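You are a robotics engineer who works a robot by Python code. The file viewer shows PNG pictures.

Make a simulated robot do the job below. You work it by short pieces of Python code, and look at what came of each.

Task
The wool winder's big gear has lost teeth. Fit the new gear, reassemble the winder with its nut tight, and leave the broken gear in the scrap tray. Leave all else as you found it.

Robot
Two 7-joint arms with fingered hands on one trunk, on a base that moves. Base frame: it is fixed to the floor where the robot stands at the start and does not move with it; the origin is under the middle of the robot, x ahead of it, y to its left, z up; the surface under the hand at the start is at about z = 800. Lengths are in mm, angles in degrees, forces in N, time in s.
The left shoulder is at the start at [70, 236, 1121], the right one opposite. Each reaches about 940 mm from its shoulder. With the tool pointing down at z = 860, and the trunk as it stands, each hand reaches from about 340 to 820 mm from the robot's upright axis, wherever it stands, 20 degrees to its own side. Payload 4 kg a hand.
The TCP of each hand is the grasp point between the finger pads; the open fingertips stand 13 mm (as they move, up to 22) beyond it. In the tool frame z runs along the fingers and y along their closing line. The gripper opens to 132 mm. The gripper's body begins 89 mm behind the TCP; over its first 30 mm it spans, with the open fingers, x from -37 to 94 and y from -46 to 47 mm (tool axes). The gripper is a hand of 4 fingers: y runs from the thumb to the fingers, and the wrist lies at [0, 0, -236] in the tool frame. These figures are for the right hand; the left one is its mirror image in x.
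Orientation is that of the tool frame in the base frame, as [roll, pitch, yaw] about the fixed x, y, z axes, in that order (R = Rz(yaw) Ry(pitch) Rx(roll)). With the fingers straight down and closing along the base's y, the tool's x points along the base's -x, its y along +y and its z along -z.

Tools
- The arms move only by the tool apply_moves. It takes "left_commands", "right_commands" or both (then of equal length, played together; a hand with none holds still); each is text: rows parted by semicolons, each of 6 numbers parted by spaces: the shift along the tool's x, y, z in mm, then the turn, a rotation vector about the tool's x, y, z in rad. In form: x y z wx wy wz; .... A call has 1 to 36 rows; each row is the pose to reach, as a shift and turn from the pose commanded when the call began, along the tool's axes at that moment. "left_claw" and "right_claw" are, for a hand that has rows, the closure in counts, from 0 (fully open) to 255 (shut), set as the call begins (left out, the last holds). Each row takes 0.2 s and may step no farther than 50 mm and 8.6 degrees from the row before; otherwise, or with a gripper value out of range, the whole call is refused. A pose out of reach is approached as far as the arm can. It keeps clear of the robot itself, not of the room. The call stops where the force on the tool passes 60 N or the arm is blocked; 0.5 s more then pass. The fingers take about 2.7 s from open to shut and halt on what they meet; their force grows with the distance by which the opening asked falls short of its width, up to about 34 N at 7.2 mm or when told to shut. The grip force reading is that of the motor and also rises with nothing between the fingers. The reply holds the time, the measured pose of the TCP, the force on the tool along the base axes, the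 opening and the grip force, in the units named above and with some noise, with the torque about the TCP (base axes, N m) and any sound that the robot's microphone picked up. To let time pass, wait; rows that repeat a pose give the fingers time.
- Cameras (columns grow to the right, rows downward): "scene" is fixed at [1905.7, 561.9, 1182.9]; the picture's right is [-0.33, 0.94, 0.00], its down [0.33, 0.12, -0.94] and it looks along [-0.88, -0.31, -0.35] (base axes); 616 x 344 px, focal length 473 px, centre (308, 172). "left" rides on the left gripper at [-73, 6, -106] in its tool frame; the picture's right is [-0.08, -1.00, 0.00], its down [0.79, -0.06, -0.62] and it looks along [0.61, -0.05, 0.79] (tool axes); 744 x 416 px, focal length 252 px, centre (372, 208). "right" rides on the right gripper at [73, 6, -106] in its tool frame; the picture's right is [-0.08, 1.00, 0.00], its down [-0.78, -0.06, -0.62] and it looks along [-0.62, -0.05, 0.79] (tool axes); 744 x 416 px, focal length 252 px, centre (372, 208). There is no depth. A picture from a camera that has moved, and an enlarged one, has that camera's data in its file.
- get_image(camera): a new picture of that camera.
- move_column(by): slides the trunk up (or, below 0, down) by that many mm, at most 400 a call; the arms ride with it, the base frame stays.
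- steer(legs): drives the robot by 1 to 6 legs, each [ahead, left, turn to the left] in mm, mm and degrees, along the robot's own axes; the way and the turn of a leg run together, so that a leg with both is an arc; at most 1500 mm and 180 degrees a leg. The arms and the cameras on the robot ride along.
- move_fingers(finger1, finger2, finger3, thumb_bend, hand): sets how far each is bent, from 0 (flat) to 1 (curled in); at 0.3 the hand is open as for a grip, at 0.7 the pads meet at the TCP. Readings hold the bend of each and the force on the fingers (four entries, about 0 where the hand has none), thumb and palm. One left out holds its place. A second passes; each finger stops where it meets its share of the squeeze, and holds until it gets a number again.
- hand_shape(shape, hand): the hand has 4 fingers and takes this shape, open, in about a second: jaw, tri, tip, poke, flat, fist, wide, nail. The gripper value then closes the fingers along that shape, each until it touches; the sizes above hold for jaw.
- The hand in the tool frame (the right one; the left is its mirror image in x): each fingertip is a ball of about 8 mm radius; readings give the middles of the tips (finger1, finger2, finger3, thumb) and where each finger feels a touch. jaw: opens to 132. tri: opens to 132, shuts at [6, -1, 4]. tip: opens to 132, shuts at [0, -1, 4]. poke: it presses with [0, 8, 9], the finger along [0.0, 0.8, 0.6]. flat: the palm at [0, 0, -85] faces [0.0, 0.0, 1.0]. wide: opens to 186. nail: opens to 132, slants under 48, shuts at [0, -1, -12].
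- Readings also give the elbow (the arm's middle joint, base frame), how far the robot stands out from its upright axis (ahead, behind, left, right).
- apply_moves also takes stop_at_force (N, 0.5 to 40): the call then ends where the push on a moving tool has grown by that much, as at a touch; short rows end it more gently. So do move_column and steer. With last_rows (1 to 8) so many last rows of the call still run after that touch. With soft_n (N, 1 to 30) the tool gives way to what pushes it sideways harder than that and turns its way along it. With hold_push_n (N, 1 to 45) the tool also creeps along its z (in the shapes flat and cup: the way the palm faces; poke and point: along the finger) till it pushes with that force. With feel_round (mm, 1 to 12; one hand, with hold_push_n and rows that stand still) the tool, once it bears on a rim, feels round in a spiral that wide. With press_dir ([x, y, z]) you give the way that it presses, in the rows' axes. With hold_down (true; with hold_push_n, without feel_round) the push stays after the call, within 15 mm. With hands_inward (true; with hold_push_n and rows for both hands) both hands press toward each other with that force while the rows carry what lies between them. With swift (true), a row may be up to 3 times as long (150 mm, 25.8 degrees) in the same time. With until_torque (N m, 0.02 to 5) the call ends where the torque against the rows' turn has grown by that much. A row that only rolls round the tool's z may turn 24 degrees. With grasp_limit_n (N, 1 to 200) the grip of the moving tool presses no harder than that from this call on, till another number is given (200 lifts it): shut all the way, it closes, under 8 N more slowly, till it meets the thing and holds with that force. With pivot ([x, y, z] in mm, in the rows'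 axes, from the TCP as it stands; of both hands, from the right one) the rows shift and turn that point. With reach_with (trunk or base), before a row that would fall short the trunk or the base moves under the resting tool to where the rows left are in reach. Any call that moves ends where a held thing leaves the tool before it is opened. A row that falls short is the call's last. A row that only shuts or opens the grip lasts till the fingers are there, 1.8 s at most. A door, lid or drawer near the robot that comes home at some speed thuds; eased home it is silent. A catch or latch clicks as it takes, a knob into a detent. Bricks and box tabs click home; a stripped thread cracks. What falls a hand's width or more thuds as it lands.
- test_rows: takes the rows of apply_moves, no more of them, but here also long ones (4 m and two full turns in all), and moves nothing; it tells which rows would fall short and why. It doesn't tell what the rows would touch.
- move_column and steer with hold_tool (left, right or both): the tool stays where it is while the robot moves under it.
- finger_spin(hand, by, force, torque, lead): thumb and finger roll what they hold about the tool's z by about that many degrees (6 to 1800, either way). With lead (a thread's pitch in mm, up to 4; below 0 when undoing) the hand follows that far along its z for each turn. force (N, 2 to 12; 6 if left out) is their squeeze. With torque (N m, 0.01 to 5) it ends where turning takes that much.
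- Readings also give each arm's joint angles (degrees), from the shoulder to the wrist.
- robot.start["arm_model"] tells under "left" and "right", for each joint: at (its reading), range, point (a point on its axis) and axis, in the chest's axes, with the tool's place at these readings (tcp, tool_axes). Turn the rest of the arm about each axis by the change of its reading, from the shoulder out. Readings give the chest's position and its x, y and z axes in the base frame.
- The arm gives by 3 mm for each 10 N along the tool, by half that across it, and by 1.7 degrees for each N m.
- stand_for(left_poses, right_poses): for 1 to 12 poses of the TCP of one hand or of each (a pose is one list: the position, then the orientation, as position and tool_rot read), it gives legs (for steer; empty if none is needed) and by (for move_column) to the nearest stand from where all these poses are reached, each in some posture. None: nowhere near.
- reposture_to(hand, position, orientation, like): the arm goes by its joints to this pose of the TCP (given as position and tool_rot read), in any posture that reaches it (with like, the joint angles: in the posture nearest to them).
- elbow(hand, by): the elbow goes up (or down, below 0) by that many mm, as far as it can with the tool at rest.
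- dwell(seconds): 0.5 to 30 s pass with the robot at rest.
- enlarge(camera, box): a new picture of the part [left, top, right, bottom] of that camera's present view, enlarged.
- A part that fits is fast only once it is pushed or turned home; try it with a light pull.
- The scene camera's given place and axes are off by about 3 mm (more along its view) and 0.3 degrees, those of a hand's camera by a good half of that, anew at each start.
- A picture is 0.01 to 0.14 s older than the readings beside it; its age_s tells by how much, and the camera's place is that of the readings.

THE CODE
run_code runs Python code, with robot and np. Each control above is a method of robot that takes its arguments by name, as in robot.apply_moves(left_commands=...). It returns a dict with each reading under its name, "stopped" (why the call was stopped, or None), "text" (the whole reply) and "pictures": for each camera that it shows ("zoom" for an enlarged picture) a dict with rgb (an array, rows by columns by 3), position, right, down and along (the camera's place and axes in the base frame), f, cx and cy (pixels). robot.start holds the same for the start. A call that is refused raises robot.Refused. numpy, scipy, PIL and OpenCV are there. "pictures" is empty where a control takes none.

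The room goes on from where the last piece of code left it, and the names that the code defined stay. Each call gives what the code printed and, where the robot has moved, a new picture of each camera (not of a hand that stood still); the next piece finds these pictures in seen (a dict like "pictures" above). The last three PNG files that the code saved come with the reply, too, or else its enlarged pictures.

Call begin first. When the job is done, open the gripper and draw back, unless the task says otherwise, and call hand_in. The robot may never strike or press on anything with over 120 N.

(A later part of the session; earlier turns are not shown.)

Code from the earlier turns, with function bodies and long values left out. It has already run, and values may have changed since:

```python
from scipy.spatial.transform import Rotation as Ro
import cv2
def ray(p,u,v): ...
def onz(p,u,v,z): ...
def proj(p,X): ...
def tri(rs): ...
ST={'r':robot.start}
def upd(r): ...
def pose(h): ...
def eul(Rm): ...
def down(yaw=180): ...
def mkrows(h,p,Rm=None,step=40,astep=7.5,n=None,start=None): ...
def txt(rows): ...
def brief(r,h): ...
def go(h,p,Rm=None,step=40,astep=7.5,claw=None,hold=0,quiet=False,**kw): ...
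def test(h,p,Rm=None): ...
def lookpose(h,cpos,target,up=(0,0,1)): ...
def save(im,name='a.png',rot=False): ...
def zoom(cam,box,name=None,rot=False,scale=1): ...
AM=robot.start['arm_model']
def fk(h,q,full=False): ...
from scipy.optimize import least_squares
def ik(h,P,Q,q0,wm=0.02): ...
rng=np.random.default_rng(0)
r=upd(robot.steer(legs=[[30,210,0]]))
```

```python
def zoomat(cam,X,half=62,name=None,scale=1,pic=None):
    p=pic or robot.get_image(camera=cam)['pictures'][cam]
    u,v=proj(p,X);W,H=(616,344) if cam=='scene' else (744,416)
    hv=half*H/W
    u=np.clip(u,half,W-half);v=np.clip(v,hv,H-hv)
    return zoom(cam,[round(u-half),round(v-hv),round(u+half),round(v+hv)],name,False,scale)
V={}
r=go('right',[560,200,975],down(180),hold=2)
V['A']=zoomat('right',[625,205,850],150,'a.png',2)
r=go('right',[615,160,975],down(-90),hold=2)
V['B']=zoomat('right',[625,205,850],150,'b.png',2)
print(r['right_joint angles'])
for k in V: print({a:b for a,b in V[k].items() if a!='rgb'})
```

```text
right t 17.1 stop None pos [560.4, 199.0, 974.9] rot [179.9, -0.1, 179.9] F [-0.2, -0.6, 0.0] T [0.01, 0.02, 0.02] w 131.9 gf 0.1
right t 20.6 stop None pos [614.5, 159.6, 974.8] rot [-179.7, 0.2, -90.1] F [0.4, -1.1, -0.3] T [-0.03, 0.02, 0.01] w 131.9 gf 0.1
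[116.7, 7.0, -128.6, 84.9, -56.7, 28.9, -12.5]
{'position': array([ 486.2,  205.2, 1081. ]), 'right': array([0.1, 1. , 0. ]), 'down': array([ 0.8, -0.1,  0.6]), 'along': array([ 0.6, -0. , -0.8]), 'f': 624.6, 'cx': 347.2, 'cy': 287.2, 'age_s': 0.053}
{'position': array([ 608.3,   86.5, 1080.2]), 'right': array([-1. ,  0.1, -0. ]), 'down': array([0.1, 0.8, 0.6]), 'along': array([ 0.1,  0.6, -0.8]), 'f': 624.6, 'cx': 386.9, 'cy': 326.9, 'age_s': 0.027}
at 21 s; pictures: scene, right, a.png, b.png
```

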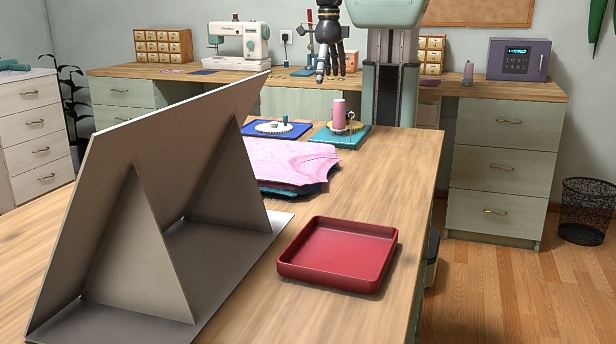

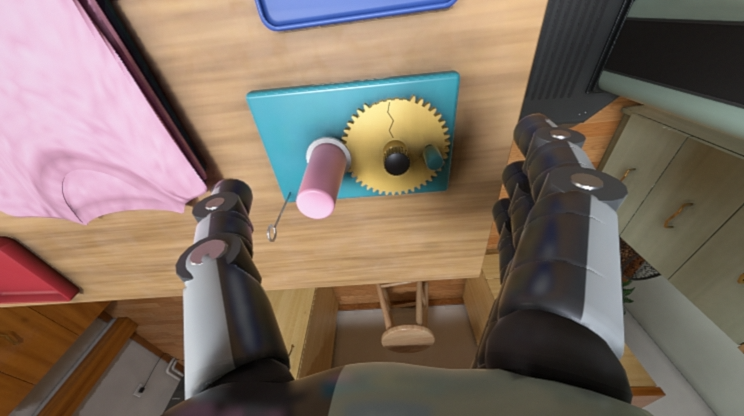

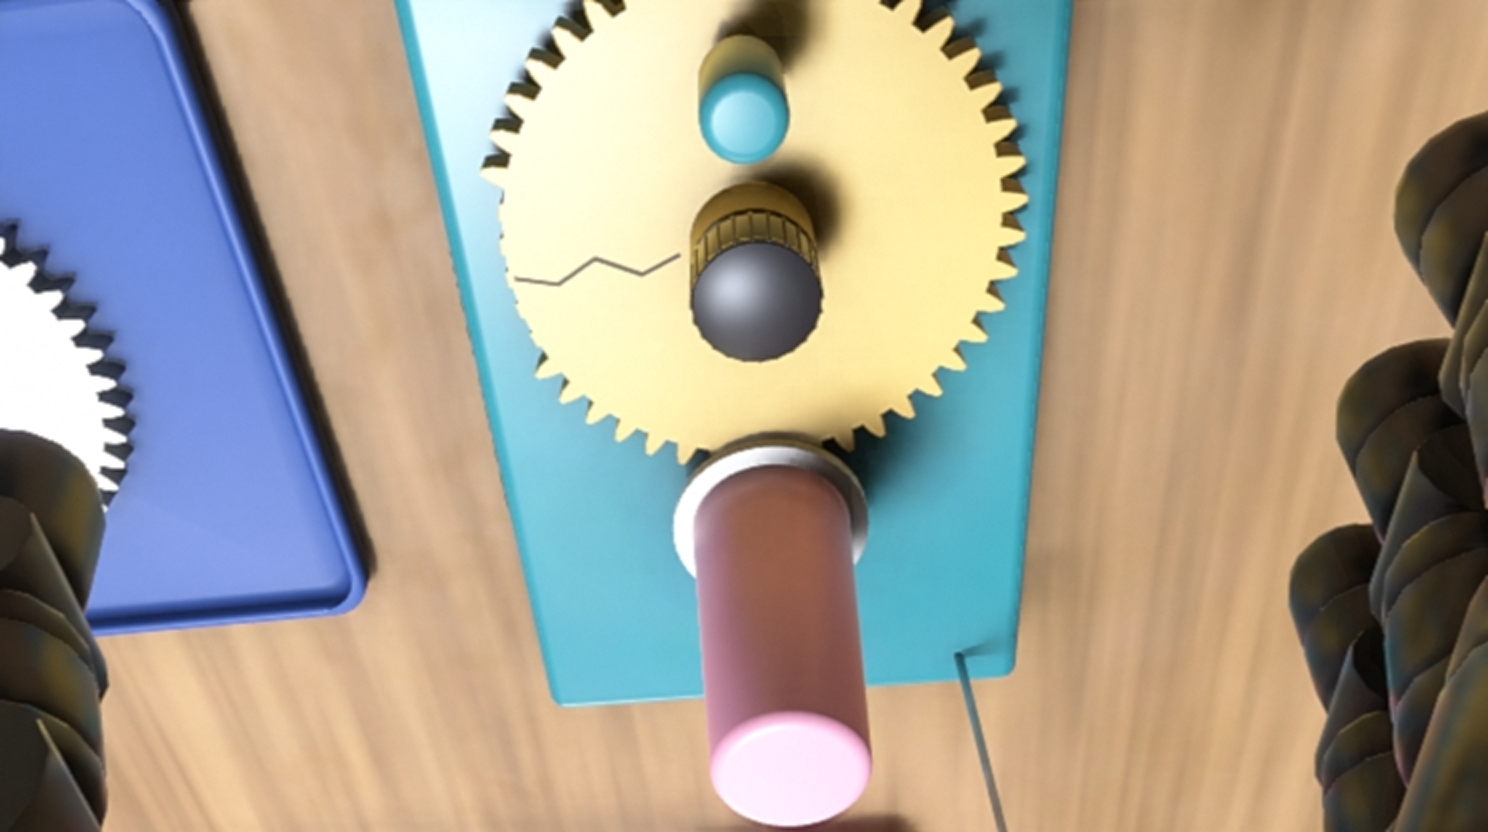

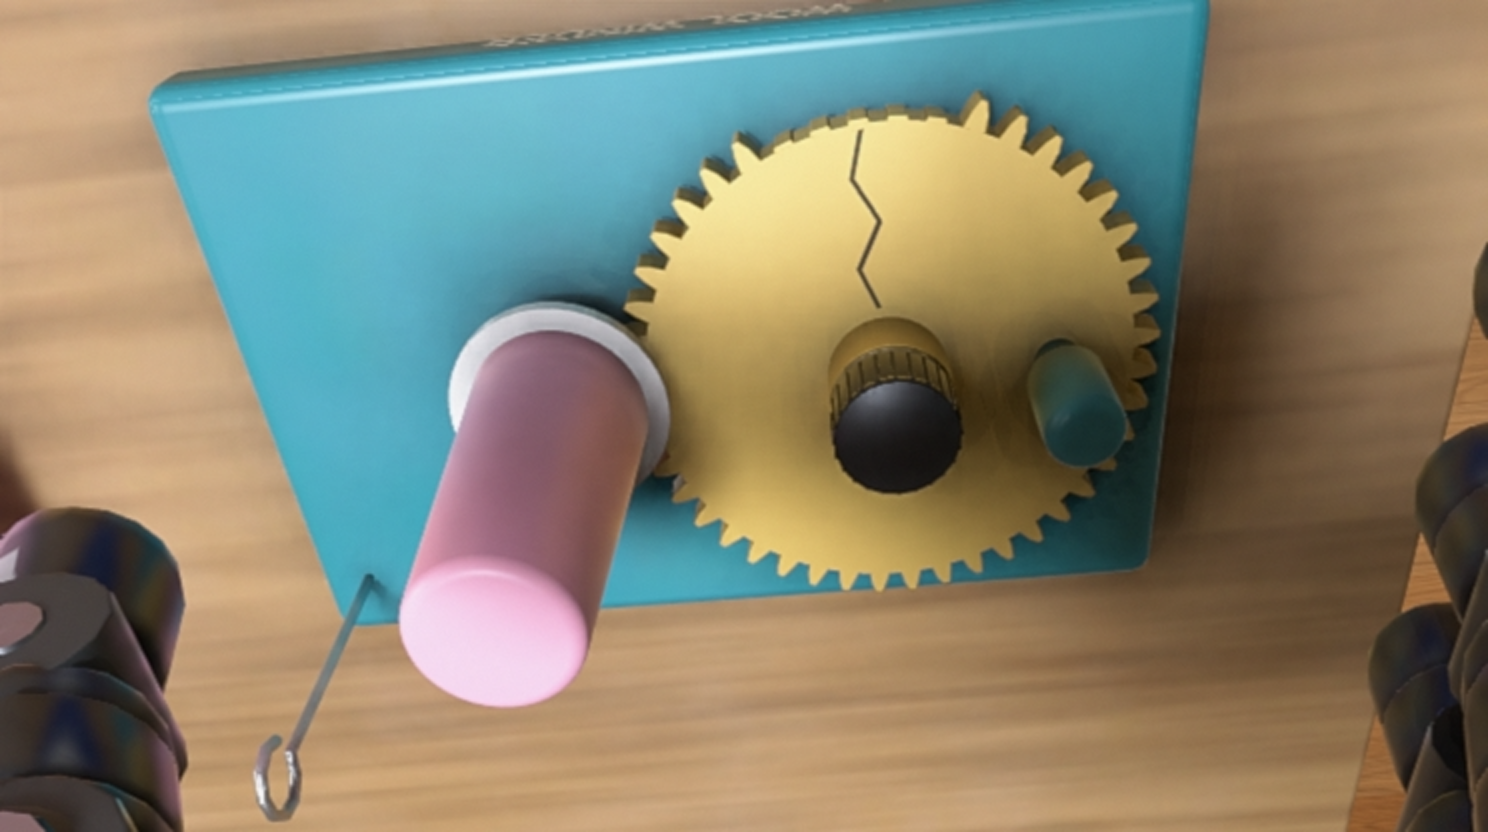

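```python
def R2(k,u,v): return ray(V[k],u/2,v/2)
for n,a,b in (('nut',(757,302),(897,436)),('handle',(744,120),(1083,430)),('spool',(791,772),(493,640)),('wire',(960,655),(370,578)),('crack',(680,255),(879,307)),('crack2',(515,279),(861,130)),('corner',(556,703),(155,108)),('corner2',(1012,672),(345,622))):
    print(n,tri([R2('A',*a),R2('B',*b)]))
r=go('right',[680,200,975],down(0.01),hold=2)
print(r['right_joint angles'])
V['C']=zoomat('right',[615,205,850],150,'a.png',2)
r=go('right',[615,250,975],down(90),hold=2)
print(r['right_joint angles'])
V['D']=zoomat('right',[625,205,850],150,'b.png',2)
```

```text
nut (array([594.8, 208.8, 857. ]), [0.7351778126665734, 0.7351778126666506])
handle (array([558.6, 208.2, 860.6]), [0.5594739502857787, 0.5594739502856493])
spool (array([666.3, 210.1, 914.6]), [0.23488822096034315, 0.2348882209602425])
wire (array([728.6, 262.2, 815.3]), [0.7609428262607809, 0.7609428262608559])
crack (array([596.3, 193.4, 829. ]), [0.7639618111334644, 0.7639618111335201])
crack2 (array([598.8, 157.4, 829.4]), [0.7933070635005764, 0.7933070635004882])
corner (array([738.9, 145.3, 815.6]), [0.04741068532397294, 0.04741068532399748])
corner2 (array([741.6, 279.1, 810.1]), [0.5292880713116823, 0.5292880713116379])
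right t 23.7 stop None pos [680.4, 200.2, 975.5] rot [179.8, 0.2, 0.2] F [-0.3, -0.6, -0.8] T [0.01, 0.03, 0.02] w 131.9 gf 0.1
[108.4, -6.3, -129.9, 55.7, -63.9, 38.1, -116.0]
right t 26.7 stop None pos [615.1, 249.3, 974.6] rot [179.9, -0.3, 90.1] F [-0.1, 0.4, 0.0] T [0.02, 0.01, 0.0] w 131.9 gf 0.1
[122.8, -12.1, -143.4, 78.2, -33.2, 41.8, -173.4]
at 27 s; pictures: scene, right, a.png, b.png
```

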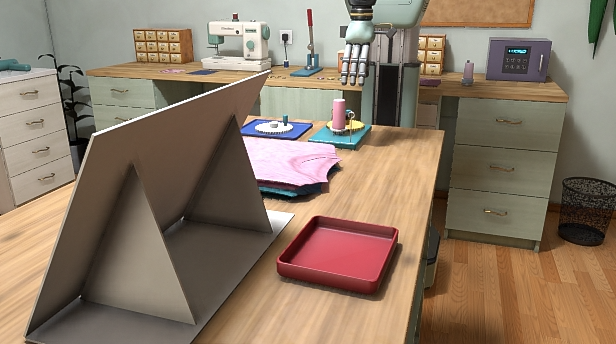

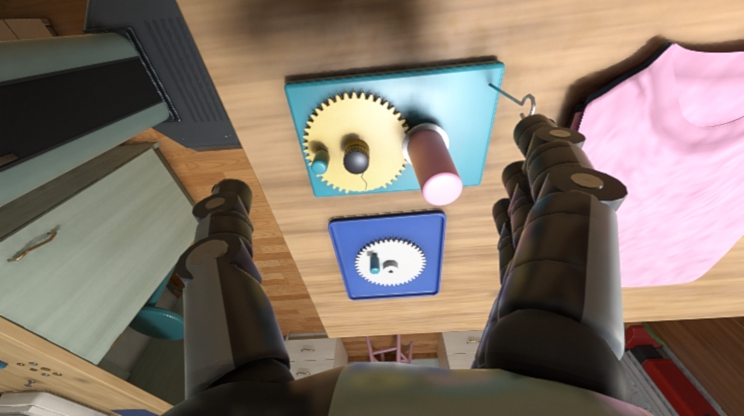

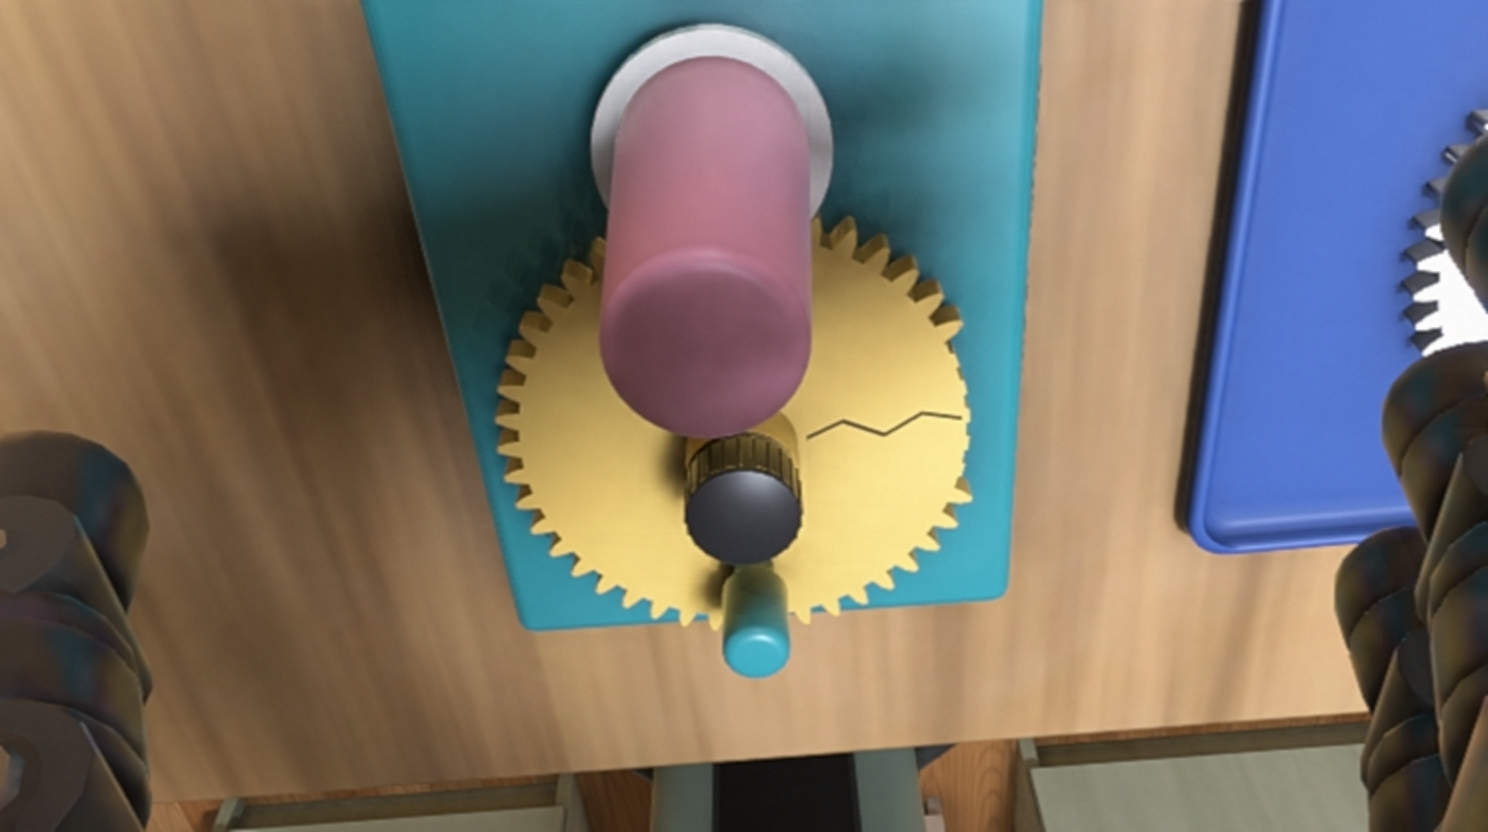

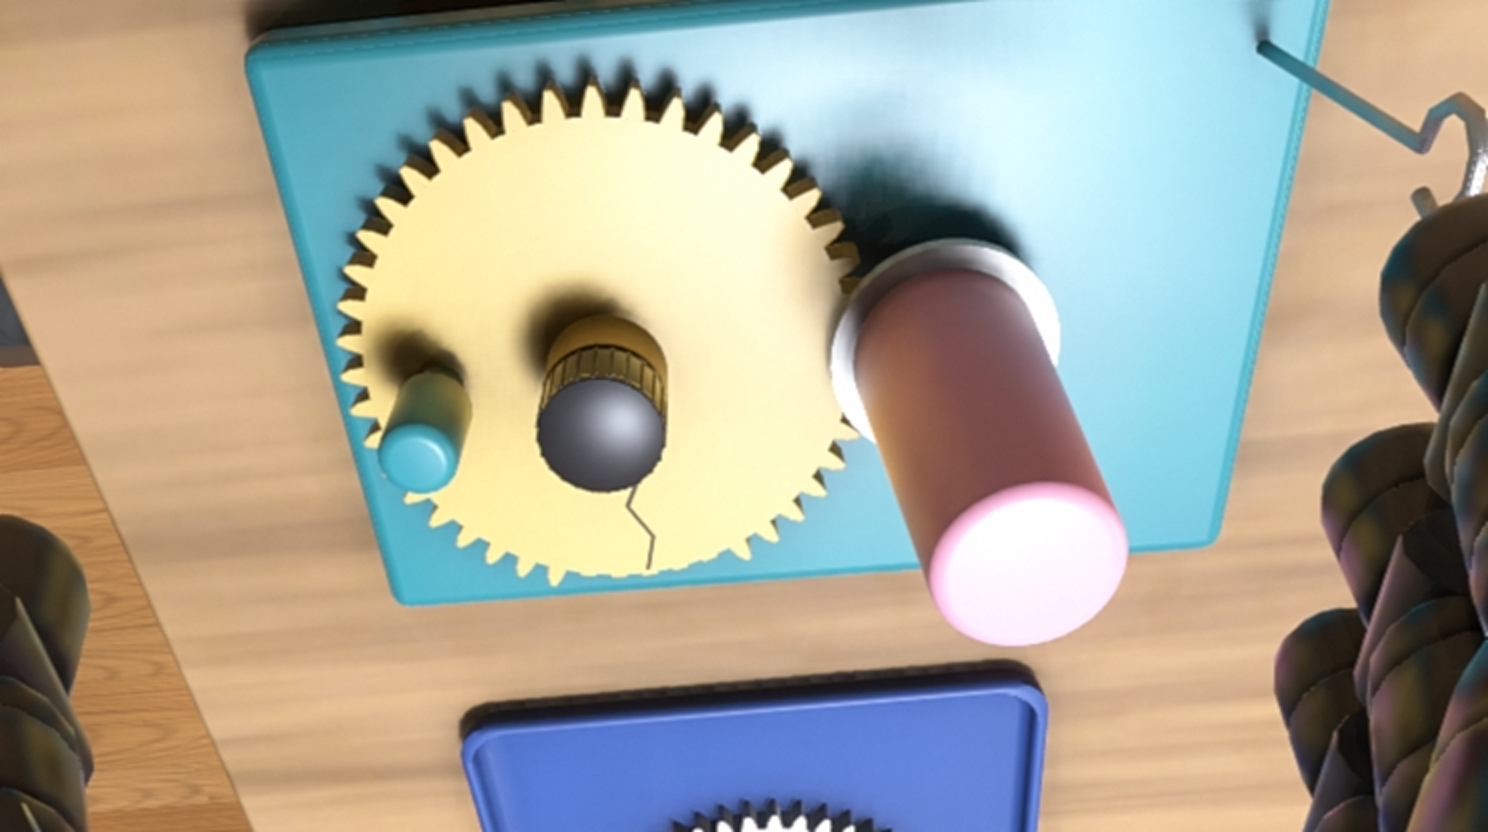

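```python
OBS={'nut':dict(A=(757,302),B=(897,436),C=(744,517),D=(602,435)),
'handle':dict(A=(744,120),B=(1083,430),C=(756,652),D=(417,459)),
'spool':dict(A=(791,772),B=(493,640),C=(705,348),D=(1029,567)),
'wire':dict(A=(960,655),B=(370,578),D=(1263,46)),
'crack':dict(A=(680,255),B=(879,307),C=(807,438)),
'crack2':dict(A=(515,279),B=(861,130),C=(962,418),D=(650,570)),
'crack3':dict(A=(558,284),B=(852,179),C=(923,412),D=(654,538)),
'crack4':dict(A=(595,259),B=(880,221),C=(884,434),D=(628,506)),
'crack5':dict(A=(642,273),B=(860,268),C=(843,421))}
for n,o in OBS.items():
    X,e=tri([R2(k,*uv) for k,uv in o.items()]);print(n,X,np.round(e,1))
def corr(p,c):
    B=np.array([p['right'],p['down'],p['along']]).T
    B2=B@Ro.from_rotvec(np.radians(c[3:6])).as_matrix()
    q=dict(p);q['position']=p['position']+B@c[:3];q['right'],q['down'],q['along']=B2.T
    return q
names=list(OBS)
def res(x):
    c=x[:6];out=[c[:3]/1.7,c[3:]/0.17]
    for i,n in enumerate(names):
        for k,uv in OBS[n].items():
            out.append((proj(corr(V[k],c),x[6+3*i:9+3*i])-np.array(uv)/2)/1.0)
    return np.concatenate(out)
x0=np.r_[np.zeros(6),np.concatenate([tri([R2(k,*uv) for k,uv in OBS[n].items()])[0] for n in names])]
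s=least_squares(res,x0)
np.set_printoptions(precision=2,suppress=True)
print(s.x[:6]);print(dict(zip(names,s.x[6:].reshape(-1,3))));print(s.fun)
for k in V: print(V[k]['position'],V[k]['along'])
```

```text
nut [595.  207.6 858.4] [1.7 0.6 1.3 1.1]
handle [558.7 207.1 862.1] [1.4 0.3 1.  0.6]
spool [666.3 208.9 915.6] [1.5 0.6 1.5 1.2]
wire [728.  260.9 817.4] [1.4 1.  1.5]
crack [596.1 192.5 830.2] [1.5 0.3 1.3]
crack2 [599.2 156.5 830.7] [1.7 0.9 1.2 1.3]
crack3 [601.2 165.5 830.5] [1.7 0.8 1.2 1.1]
crack4 [596.  174.4 830.3] [1.5 0.8 1.1 1. ]
crack5 [599.8 184.  829.7] [1.5 0.3 1.3]
[-0.58  0.78  0.27 -0.03 -0.14  0.17]
{'nut': array([595.16, 207.71, 860.28]), 'handle': array([559.13, 207.41, 863.91]), 'spool': array([666.04, 208.51, 917.1 ]), 'wire': array([727.34, 259.37, 819.82]), 'crack': array([596.63, 192.72, 832.16]), 'crack2': array([599.14, 156.93, 832.71]), 'crack3': array([601.16, 165.88, 832.54]), 'crack4': array([596.  , 174.68, 832.39]), 'crack5': array([600.23, 184.24, 831.7 ])}
[-0.34  0.46  0.16 -0.18 -0.81  0.99 -1.19  0.88  1.31  0.36 -0.36 -0.52
  0.07 -0.73 -0.54  0.79  2.4   0.42  0.21 -0.41  1.26 -1.07 -0.71  1.87
  1.09 -0.86 -0.67 -0.2  -0.25 -0.5  -1.57  0.86  0.43  0.33 -0.26 -0.8
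 -0.59  0.43  0.93  0.3  -0.38 -0.73 -1.01  0.99  0.45 -0.03 -0.36 -0.06
 -0.38 -0.98 -1.01  1.09  0.67 -0.24 -0.36  0.31  0.08 -1.26 -0.7   0.57
  0.63  0.09 -0.03  0.04  0.23 -0.78 -0.59  0.45  0.86  0.21 -0.45 -0.65]
[ 486.2  205.2 1081. ] [ 0.62 -0.05 -0.79]
[ 608.3   86.5 1080.2] [ 0.05  0.62 -0.79]
[ 752.9  196.6 1081. ] [-0.62  0.04 -0.79]
[ 620.3  323.4 1082.1] [-0.05 -0.61 -0.79]
at 27 s; pictures: none, as the robot has not moved
```

```python
CC={'right':s.x[:6].copy(),'left':np.zeros(6)}
r=go('right',[620,150,1010],down(0))
r=go('right',[620,100,1010],down(-90))
r=go('right',[600,60,1010],down(180)); print(r['right_joint angles'])
def chest():
    r=ST['r'];return np.array(r['chest position']),np.array(r['chest axes']).T
def iks(h,p,Rm,n=8):
    c,A=chest();out=[];rg=np.array(AM[h]['range'])
    for k in range(n):
        q0=np.array(ST['r'][h+'_joint angles']) if k==0 else rg[:,0]+rng.random(7)*(rg[:,1]-rg[:,0])
        q,e,m=ik(h,A.T@(np.array(p)-c),A.T@Rm,q0)
        if e<2 and all(np.abs(q-o[1]).max()>10 for o in out): out.append((m,q,c+A@fk(h,q,True)[2][3]))
    for o in out: print(round(o[0]),o[1].round(0),o[2].round(0))
    return out
pL,RL=lookpose('left',np.array([600,490,890.]),[610,208,850],up=(0,0,-1))
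print(pL,eul(RL),RL)
o=iks('left',pL,RL,14)
```

```text
right t 29.8 stop None pos [617.8, 151.1, 1009.1] rot [179.8, 0.2, -0.2] F [0.2, -0.5, -0.7] T [-0.01, 0.01, 0.05] w 131.9 gf 0.0
right t 32.6 stop None pos [621.1, 100.0, 1013.0] rot [-179.7, -0.2, -90.0] F [-0.1, -0.4, 0.4] T [0.01, 0.01, -0.01] w 131.9 gf 0.0
right t 35.5 stop None pos [600.0, 59.3, 1008.6] rot [-179.9, 0.0, 179.8] F [0.2, -0.5, -0.2] T [0.03, -0.02, 0.01] w 131.9 gf 0.0
[114.0, 25.5, -116.3, 92.4, -73.7, 20.7, 64.8]
[603.8  363.13 863.26] [np.float64(-175.86153388058992), np.float64(-43.704727719685096), np.float64(-94.08391781308819)] [[-0.05 -1.    0.02]
 [-0.72  0.02 -0.69]
 [ 0.69 -0.05 -0.72]]
35 [ 71.  49. -89.  83. -49.  25. -56.] [ 340.  689. 1180.]
0 [ 99.  -3. 147.  76.  78.   6.  19.] [ 449.  445. 1290.]
at 36 s; pictures: scene, right
```

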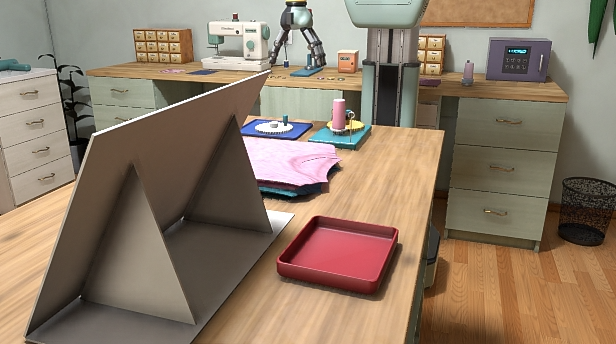

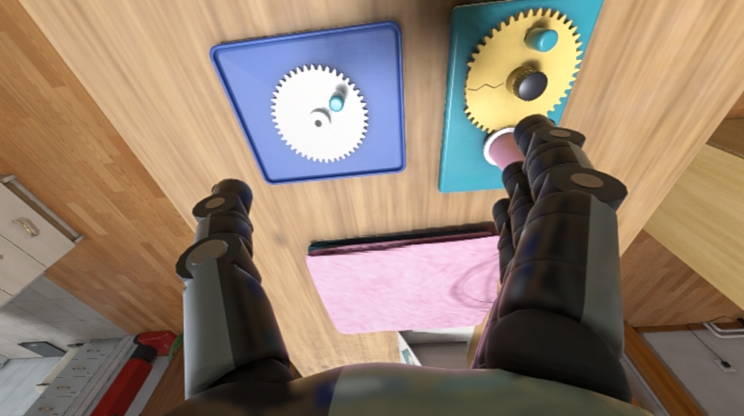

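```python
o=iks('left',[600,480,1120],RL,6)
q=max(o,key=lambda x:x[0])[1]
try:
    r=upd(robot.reposture_to(hand='left',position=[600,480,1120],orientation=[float(x) for x in eul(RL)],like=[float(x) for x in q])); print(r['text'])
except robot.Refused as e: print(e)
```

```text
19 [-41. 128.  28.  92. -26.  59. -32.] [ 270.  713. 1413.]
clock: 38.6
left_position: [600.6, 480.0, 1119.8]
left_tool_rot: [-176.1, -43.9, -94.0]
left_contact_force: [0.6, 0.0, -0.4]
left_torque: [-0.03, -0.03, 0.01]
left_gripper_width: 131.9
left_gripper_force: 0.1
left_shape: jaw
left_bend: [0.3, 0.3, 0.3, 0.3]
left_finger forces: [0.1, 0.1, 0.0, 0.0, 0.0, 0.0]
left_fingertips: [[-23.3, 74.5, 5.1], [-0.1, 74.1, 5.4], [22.9, 73.5, 5.4], [-0.6, -75.5, 3.5]]
left_joint angles: [-40.1, 127.0, 28.6, 93.0, -27.2, 58.5, -32.0]
left_elbow: [266.6, 716.9, 1412.3]
right_position: [600.2, 59.7, 1008.6]
right_tool_rot: [-179.8, 0.0, 180.0]
right_contact_force: [0.4, 0.4, 0.1]
right_torque: [0.01, 0.01, 0.0]
right_gripper_width: 131.9
right_gripper_force: 0.0
right_shape: jaw
right_bend: [0.3, 0.3, 0.3, 0.3]
right_finger forces: [0.0, 0.0, 0.0, 0.0, 0.0, 0.1]
right_fingertips: [[22.4, 73.6, 4.7], [0.2, 74.5, 4.6], [-23.2, 74.9, 4.9], [-0.6, -74.5, 4.0]]
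right_joint angles: [114.1, 25.6, -116.2, 92.5, -73.7, 20.7, 64.7]
right_elbow: [403.4, -148.8, 1383.0]
trunk travel left (down, up): [-740.0, 200.0]
robot x, y, heading: [30.8, 212.1, -0.1]
stands out: [656.0, 288.0, 586.0, 439.0]
chest position: [36.5, 214.0, 1261.4]
chest axes: [[1.0, -0.0032, -0.0039], [0.0032, 1.0, -0.001], [0.0039, 0.001, 1.0]]
at 39 s; pictures: scene, left
```

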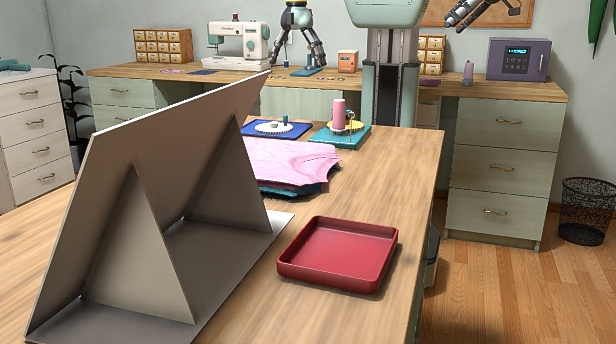

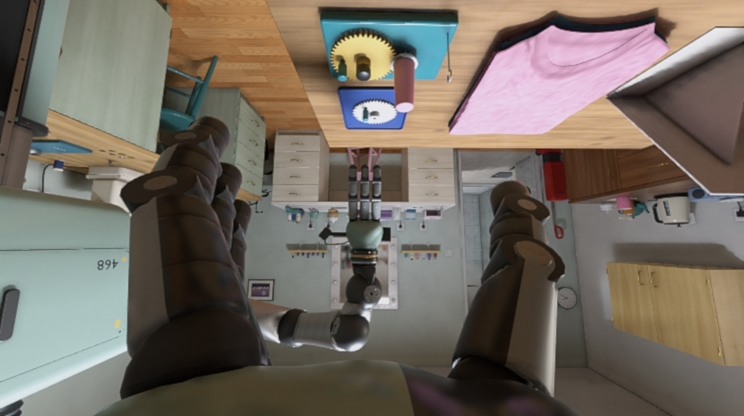

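```python
c,A=chest()
q,e,m=ik('left',A.T@(np.array([600,430,1000])-c),A.T@RL,np.array([71,49,-89,83,-49,25,-56.]));print(q,e,m)
try:
    r=upd(robot.reposture_to(hand='left',position=[600,430,1000],orientation=[float(x) for x in eul(RL)],like=[float(x) for x in q])); brief(r,'left');print(r['left_joint angles'])
except robot.Refused as e: print(e)
test('left',pL,RL)
```

```text
[ 92.86  59.41 -98.24  90.93 -55.75  36.45 -50.93] 0.00557097087438869 28.24563136394916
left t 43.9 stop None pos [600.8, 429.3, 999.2] rot [-175.7, -43.9, -94.0] F [1.0, -0.2, 0.3] T [0.03, -0.03, 0.03] w 131.9 gf 0.1
[92.0, 60.0, -96.1, 91.7, -57.0, 35.9, -51.1]
every row is in reach
left fingertips at the last pose, as now bent (base frame): [[530.0, 379.0, 841.0], [529.0, 363.0, 857.0], [528.0, 346.0, 872.0], [678.0, 360.0, 865.0]]
at 44 s; pictures: scene, left
```

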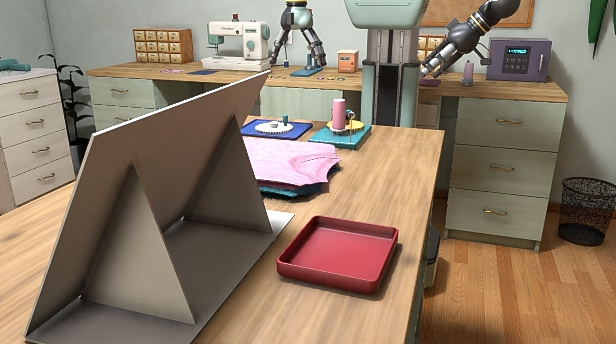

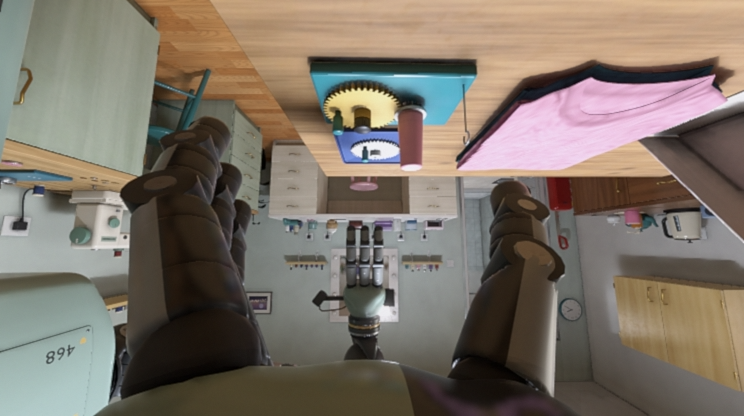

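```python
r=go('left',pL,RL,step=30,hold=2)
def flip(p):
    q=dict(p);H,W=p['rgb'].shape[:2]
    q['rgb']=p['rgb'][::-1,::-1].copy();q['right']=-p['right'];q['down']=-p['down'];q['cx']=W-p['cx'];q['cy']=H-p['cy'];return q
def scaled(p,s):
    q=dict(p);q['rgb']=cv2.resize(p['rgb'],None,fx=s,fy=s,interpolation=cv2.INTER_CUBIC)
    for k in('f','cx','cy'): q[k]=p[k]*s
    return q
def view(cam,X,half=62,name=None,fl=None,s=2):
    z=zoomat(cam,X,half)
    if cam in CC: z=corr(z,CC[cam])
    if fl is None: fl=z['down'][2]>0.75
    if fl: z=flip(z)
    z=scaled(z,s)
    if name: save(z['rgb'],name)
    return z
V['L1']=view('left',[625,208,860],130,'a.png')
V['L2']=view('left',[600,208,840],62,'b.png')
V['S1']=view('scene',[600,208,860],52,'c.png')
```

```text
left t 45.6 stop None pos [602.5, 364.0, 863.6] rot [-176.4, -43.6, -93.8] F [-0.4, -0.1, -0.4] T [-0.03, 0.03, -0.02] w 131.9 gf 0.1
at 46 s; pictures: scene, left, a.png, b.png, c.png
```

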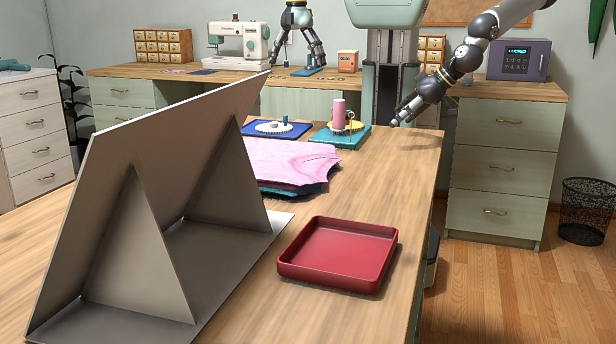

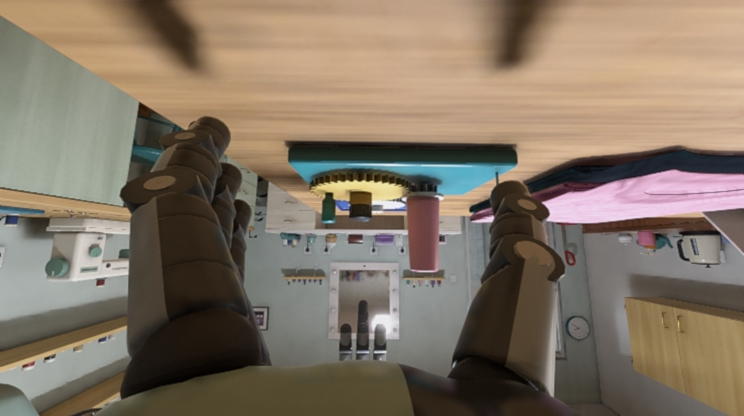

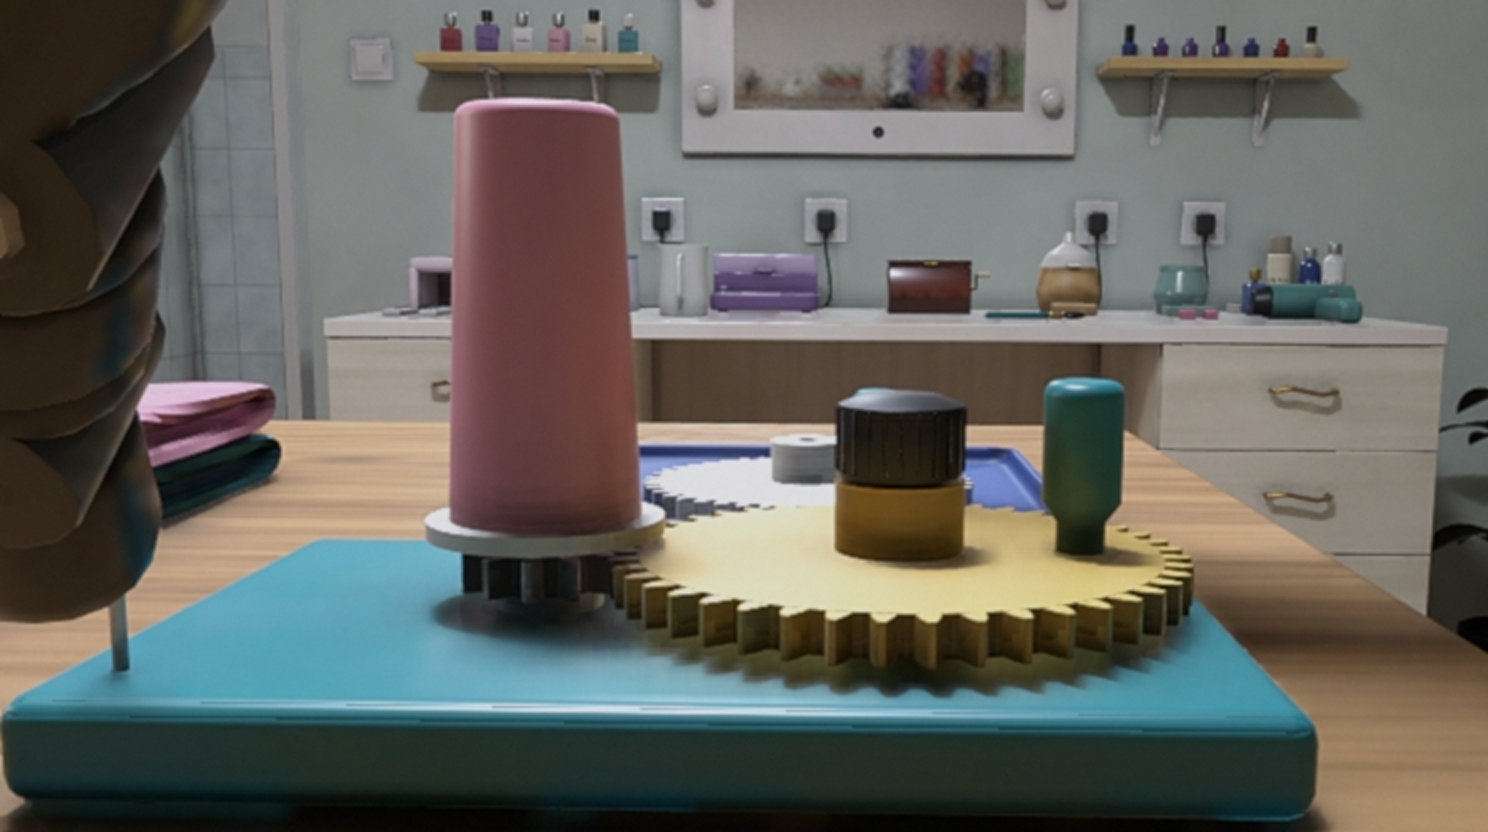

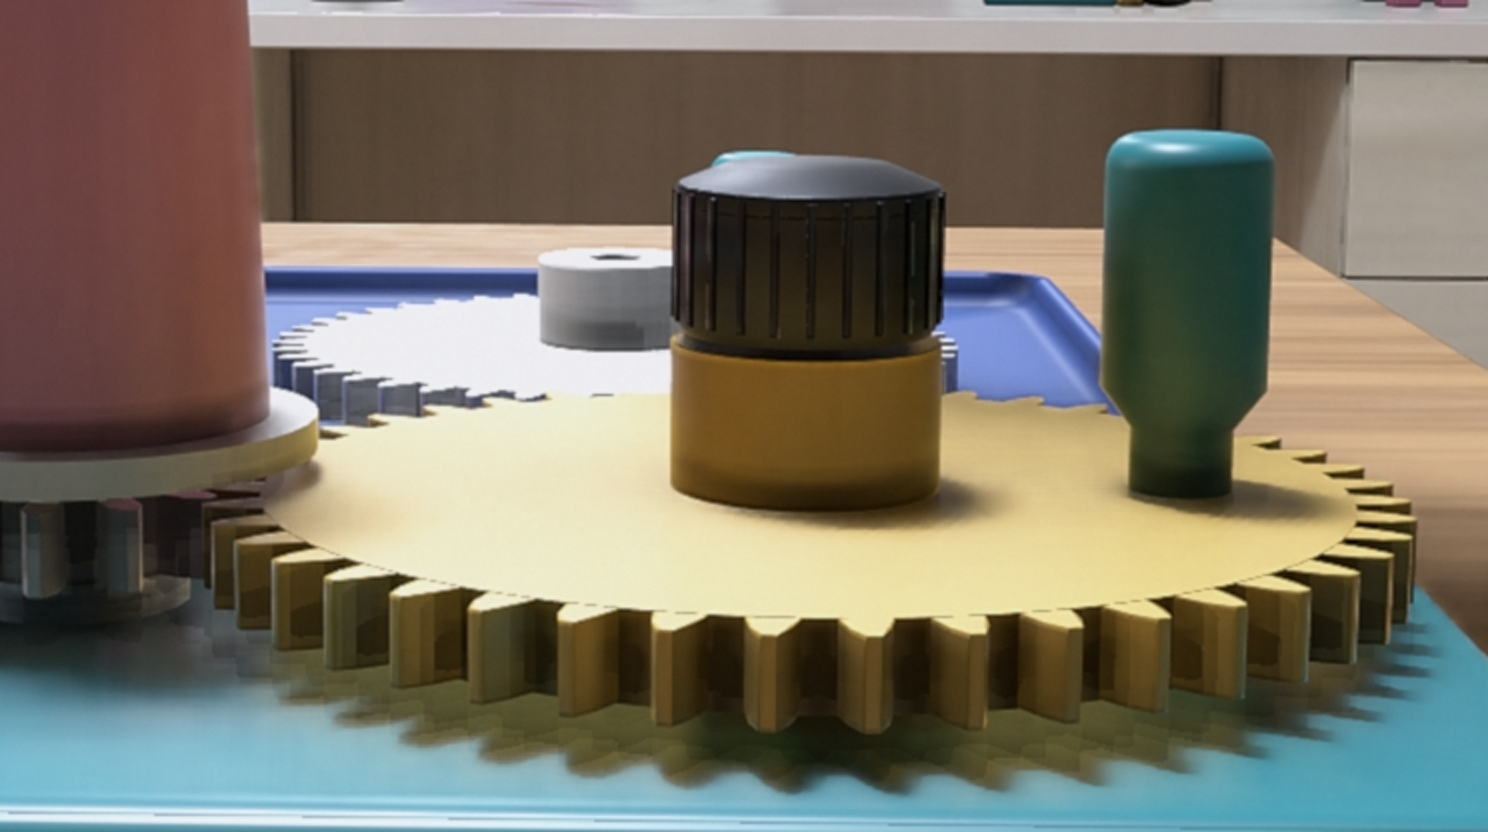

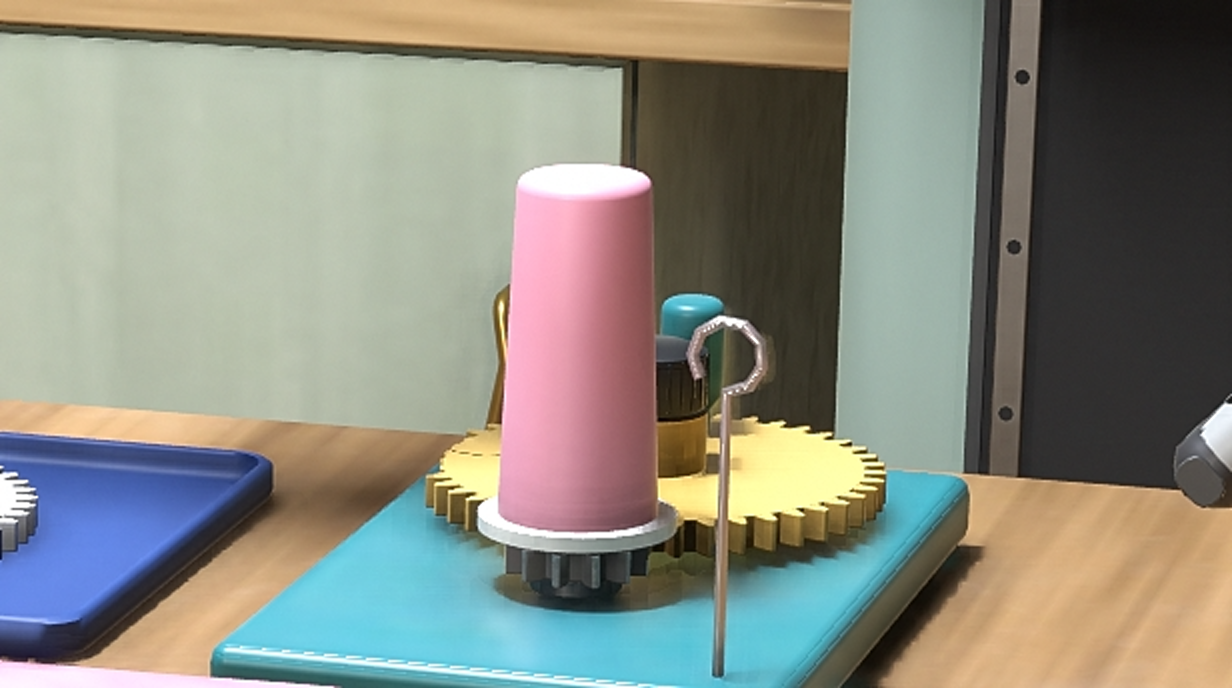

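```python
def ony(p,u,v,y):
    o,d=ray(p,u,v); return o+d*(y-o[1])/d[1]
def onx(p,u,v,x):
    o,d=ray(p,u,v); return o+d*(x-o[0])/d[0]
for n,uv in dict(hubL=(671,482),hubR=(939,484),hubtopL=(671,341),nutL=(672,192),nutR=(946,194),dome=(810,157),handletop=(1190,142),hL=(1103,300),hR=(1270,300),gearR=(1410,492)).items(): print(n,ony(V['L2'],*uv,208))
for n,uv in dict(sptL=(455,112),sptR=(620,112),top=(537,101),spbL=(449,515),spbR=(642,515),flL=(426,520),flR=(665,520),flb=(426,537),pinL=(462,553),pinLb=(462,592),boss=(603,603)).items(): print(n,ony(V['L1'],*uv,208.6))
print(ony(V['L1'],120,668,260),ony(V['L1'],700,815,277),ony(V['L1'],700,712,275))
for sh in('tri','tip','nail'):
    r=upd(robot.hand_shape(shape=sh,hand='right'));print(sh,r['right_fingertips'],r['right_gripper_width'],r['right_bend'])
r=upd(robot.hand_shape(shape='tri',hand='right'))
for cl in (100,150,180):
    r=go('right',[600,60,1010],down(180),claw=cl,hold=1);print(cl,r['right_fingertips'])
```

```text
hubL [606.74 208.   833.48]
hubR [581.11 208.   833.66]
hubtopL [606.85 208.   847.16]
nutL [606.87 208.   861.42]
nutR [581.03 208.   861.53]
dome [593.88 208.   864.88]
handletop [558.3  208.   866.69]
hL [566.   208.   851.62]
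hR [550.3  208.   851.82]
gearR [536.39 208.   833.55]
sptL [680.31 208.6  917.77]
sptR [648.48 208.6  917.92]
top [664.42 208.6  919.9 ]
spbL [683.89 208.6  839.17]
spbR [645.14 208.6  839.71]
flL [688.57 208.6  838.09]
flR [640.56 208.6  838.77]
flb [688.68 208.6  834.63]
pinL [681.5  208.6  831.47]
pinLb [681.74 208.6  823.46]
boss [653.22 208.6  821.65]
[724.48 260.   821.92] [625.13 277.   805.11] [625.3  275.   821.01]
tri [[22.4, 73.6, 4.7], [0.2, 74.5, 4.6], [-23.3, 100.3, -9.6], [0.1, -76.5, 4.6]] 132.0 [0.3, 0.3, 0.03, 0.27]
tip [[22.9, 100.0, -10.1], [0.2, 74.5, 4.6], [-22.8, 100.5, -11.2], [0.1, -76.5, 4.6]] 132.0 [0.02, 0.3, 0.02, 0.3]
nail [[23.3, 100.7, -11.3], [0.2, 74.5, 4.6], [-22.8, 100.5, -11.2], [0.1, -76.5, 4.6]] 132.0 [0.02, 0.3, 0.02, 0.3]
right t 50.1 stop None pos [600.5, 60.5, 1008.5] rot [179.6, -0.2, -179.9] F [0.2, 0.3, 0.5] T [0.03, 0.0, 0.01] w 103.2 gf 0.1
100 [[22.8, 57.5, 5.2], [-0.5, 54.5, 5.3], [-22.8, 100.5, -11.2], [-0.2, -58.7, 3.9]]
right t 51.0 stop None pos [599.8, 59.4, 1010.6] rot [-180.0, -0.1, -180.0] F [0.8, 0.0, -0.6] T [0.03, 0.0, 0.0] w 59.9 gf 12.6
150 [[22.5, 37.8, 5.3], [0.5, 36.0, 4.9], [-22.8, 100.5, -11.2], [-0.2, -40.9, 4.0]]
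right t 51.9 stop None pos [599.6, 59.6, 1010.4] rot [-180.0, -0.1, -179.9] F [-0.6, 0.2, 0.8] T [-0.01, -0.04, 0.0] w 38.9 gf 7.1
180 [[22.9, 26.1, 3.9], [-0.3, 25.7, 4.9], [-23.4, 99.1, -9.2], [0.3, -29.6, 2.9]]
at 52 s; pictures: scene, right
```

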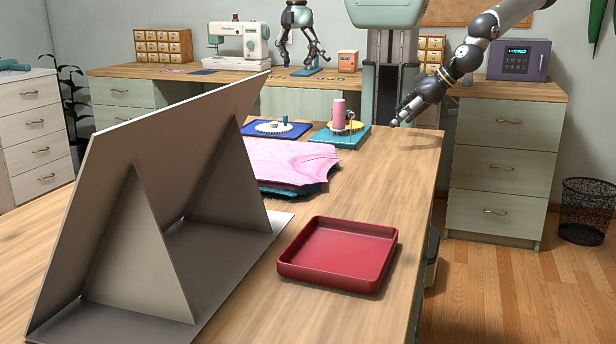

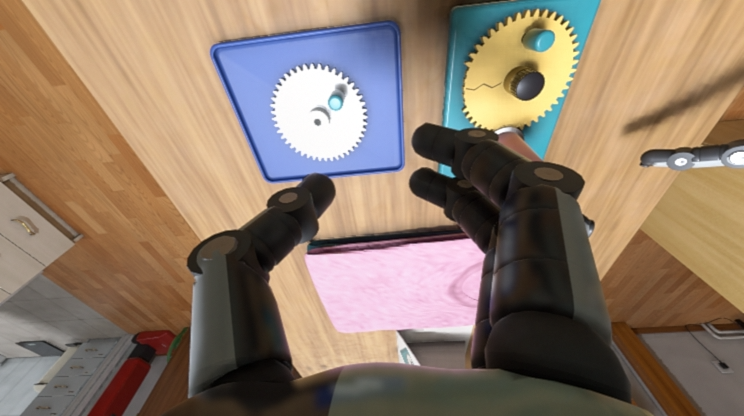

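```python
def settle(h,p,Rm,tol=0.6,n=3,**kw):
    # go, then mend the remaining error
    r=go(h,p,Rm,hold=2,quiet=True,**kw)
    for i in range(n):
        p1,R1=pose(h)
        if r['stopped'] or (np.linalg.norm(p1-p)<tol and np.degrees(np.linalg.norm(Ro.from_matrix(R1.T@Rm).as_rotvec()))<0.4): break
        r=go(h,p,Rm,hold=2,quiet=True)
    brief(r,h);return r
def cl(w): return int(round(255*(1-w/132)))
r=upd(robot.hand_shape(shape='jaw',hand='right'))
SP=np.array([665.8,208.6]);NUT=np.array([595.0,207.7])
r=go('right',[640,150,980],down(180),claw=cl(70))
r=settle('right',[*SP,960],down(180))
r=settle('right',[*SP,897],down(180),step=15)
print(r['right_fingertips'])
V['t1']=view('left',[666,208,890],130,'a.png')
V['t2']=view('right',[666,208,890],130,'b.png')
```

```text
right t 53.9 stop None pos [639.1, 150.5, 979.7] rot [-179.7, 0.2, 180.0] F [-0.4, 0.3, 0.3] T [-0.01, 0.0, 0.01] w 89.7 gf 0.1
right t 57.9 stop None pos [667.7, 211.0, 961.5] rot [179.7, -0.1, 180.0] F [-0.2, -0.6, -0.1] T [-0.01, -0.04, -0.05] w 69.0 gf 0.0
right t 61.8 stop None pos [664.8, 208.5, 897.1] rot [179.8, 0.2, -179.9] F [-0.4, 0.7, -0.4] T [-0.01, 0.04, -0.02] w 69.0 gf 0.0
[[23.4, 43.6, 5.8], [0.3, 43.6, 4.9], [-23.4, 42.2, 4.7], [-0.7, -44.3, 4.2]]
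at 62 s; pictures: scene, right, a.png, b.png
```

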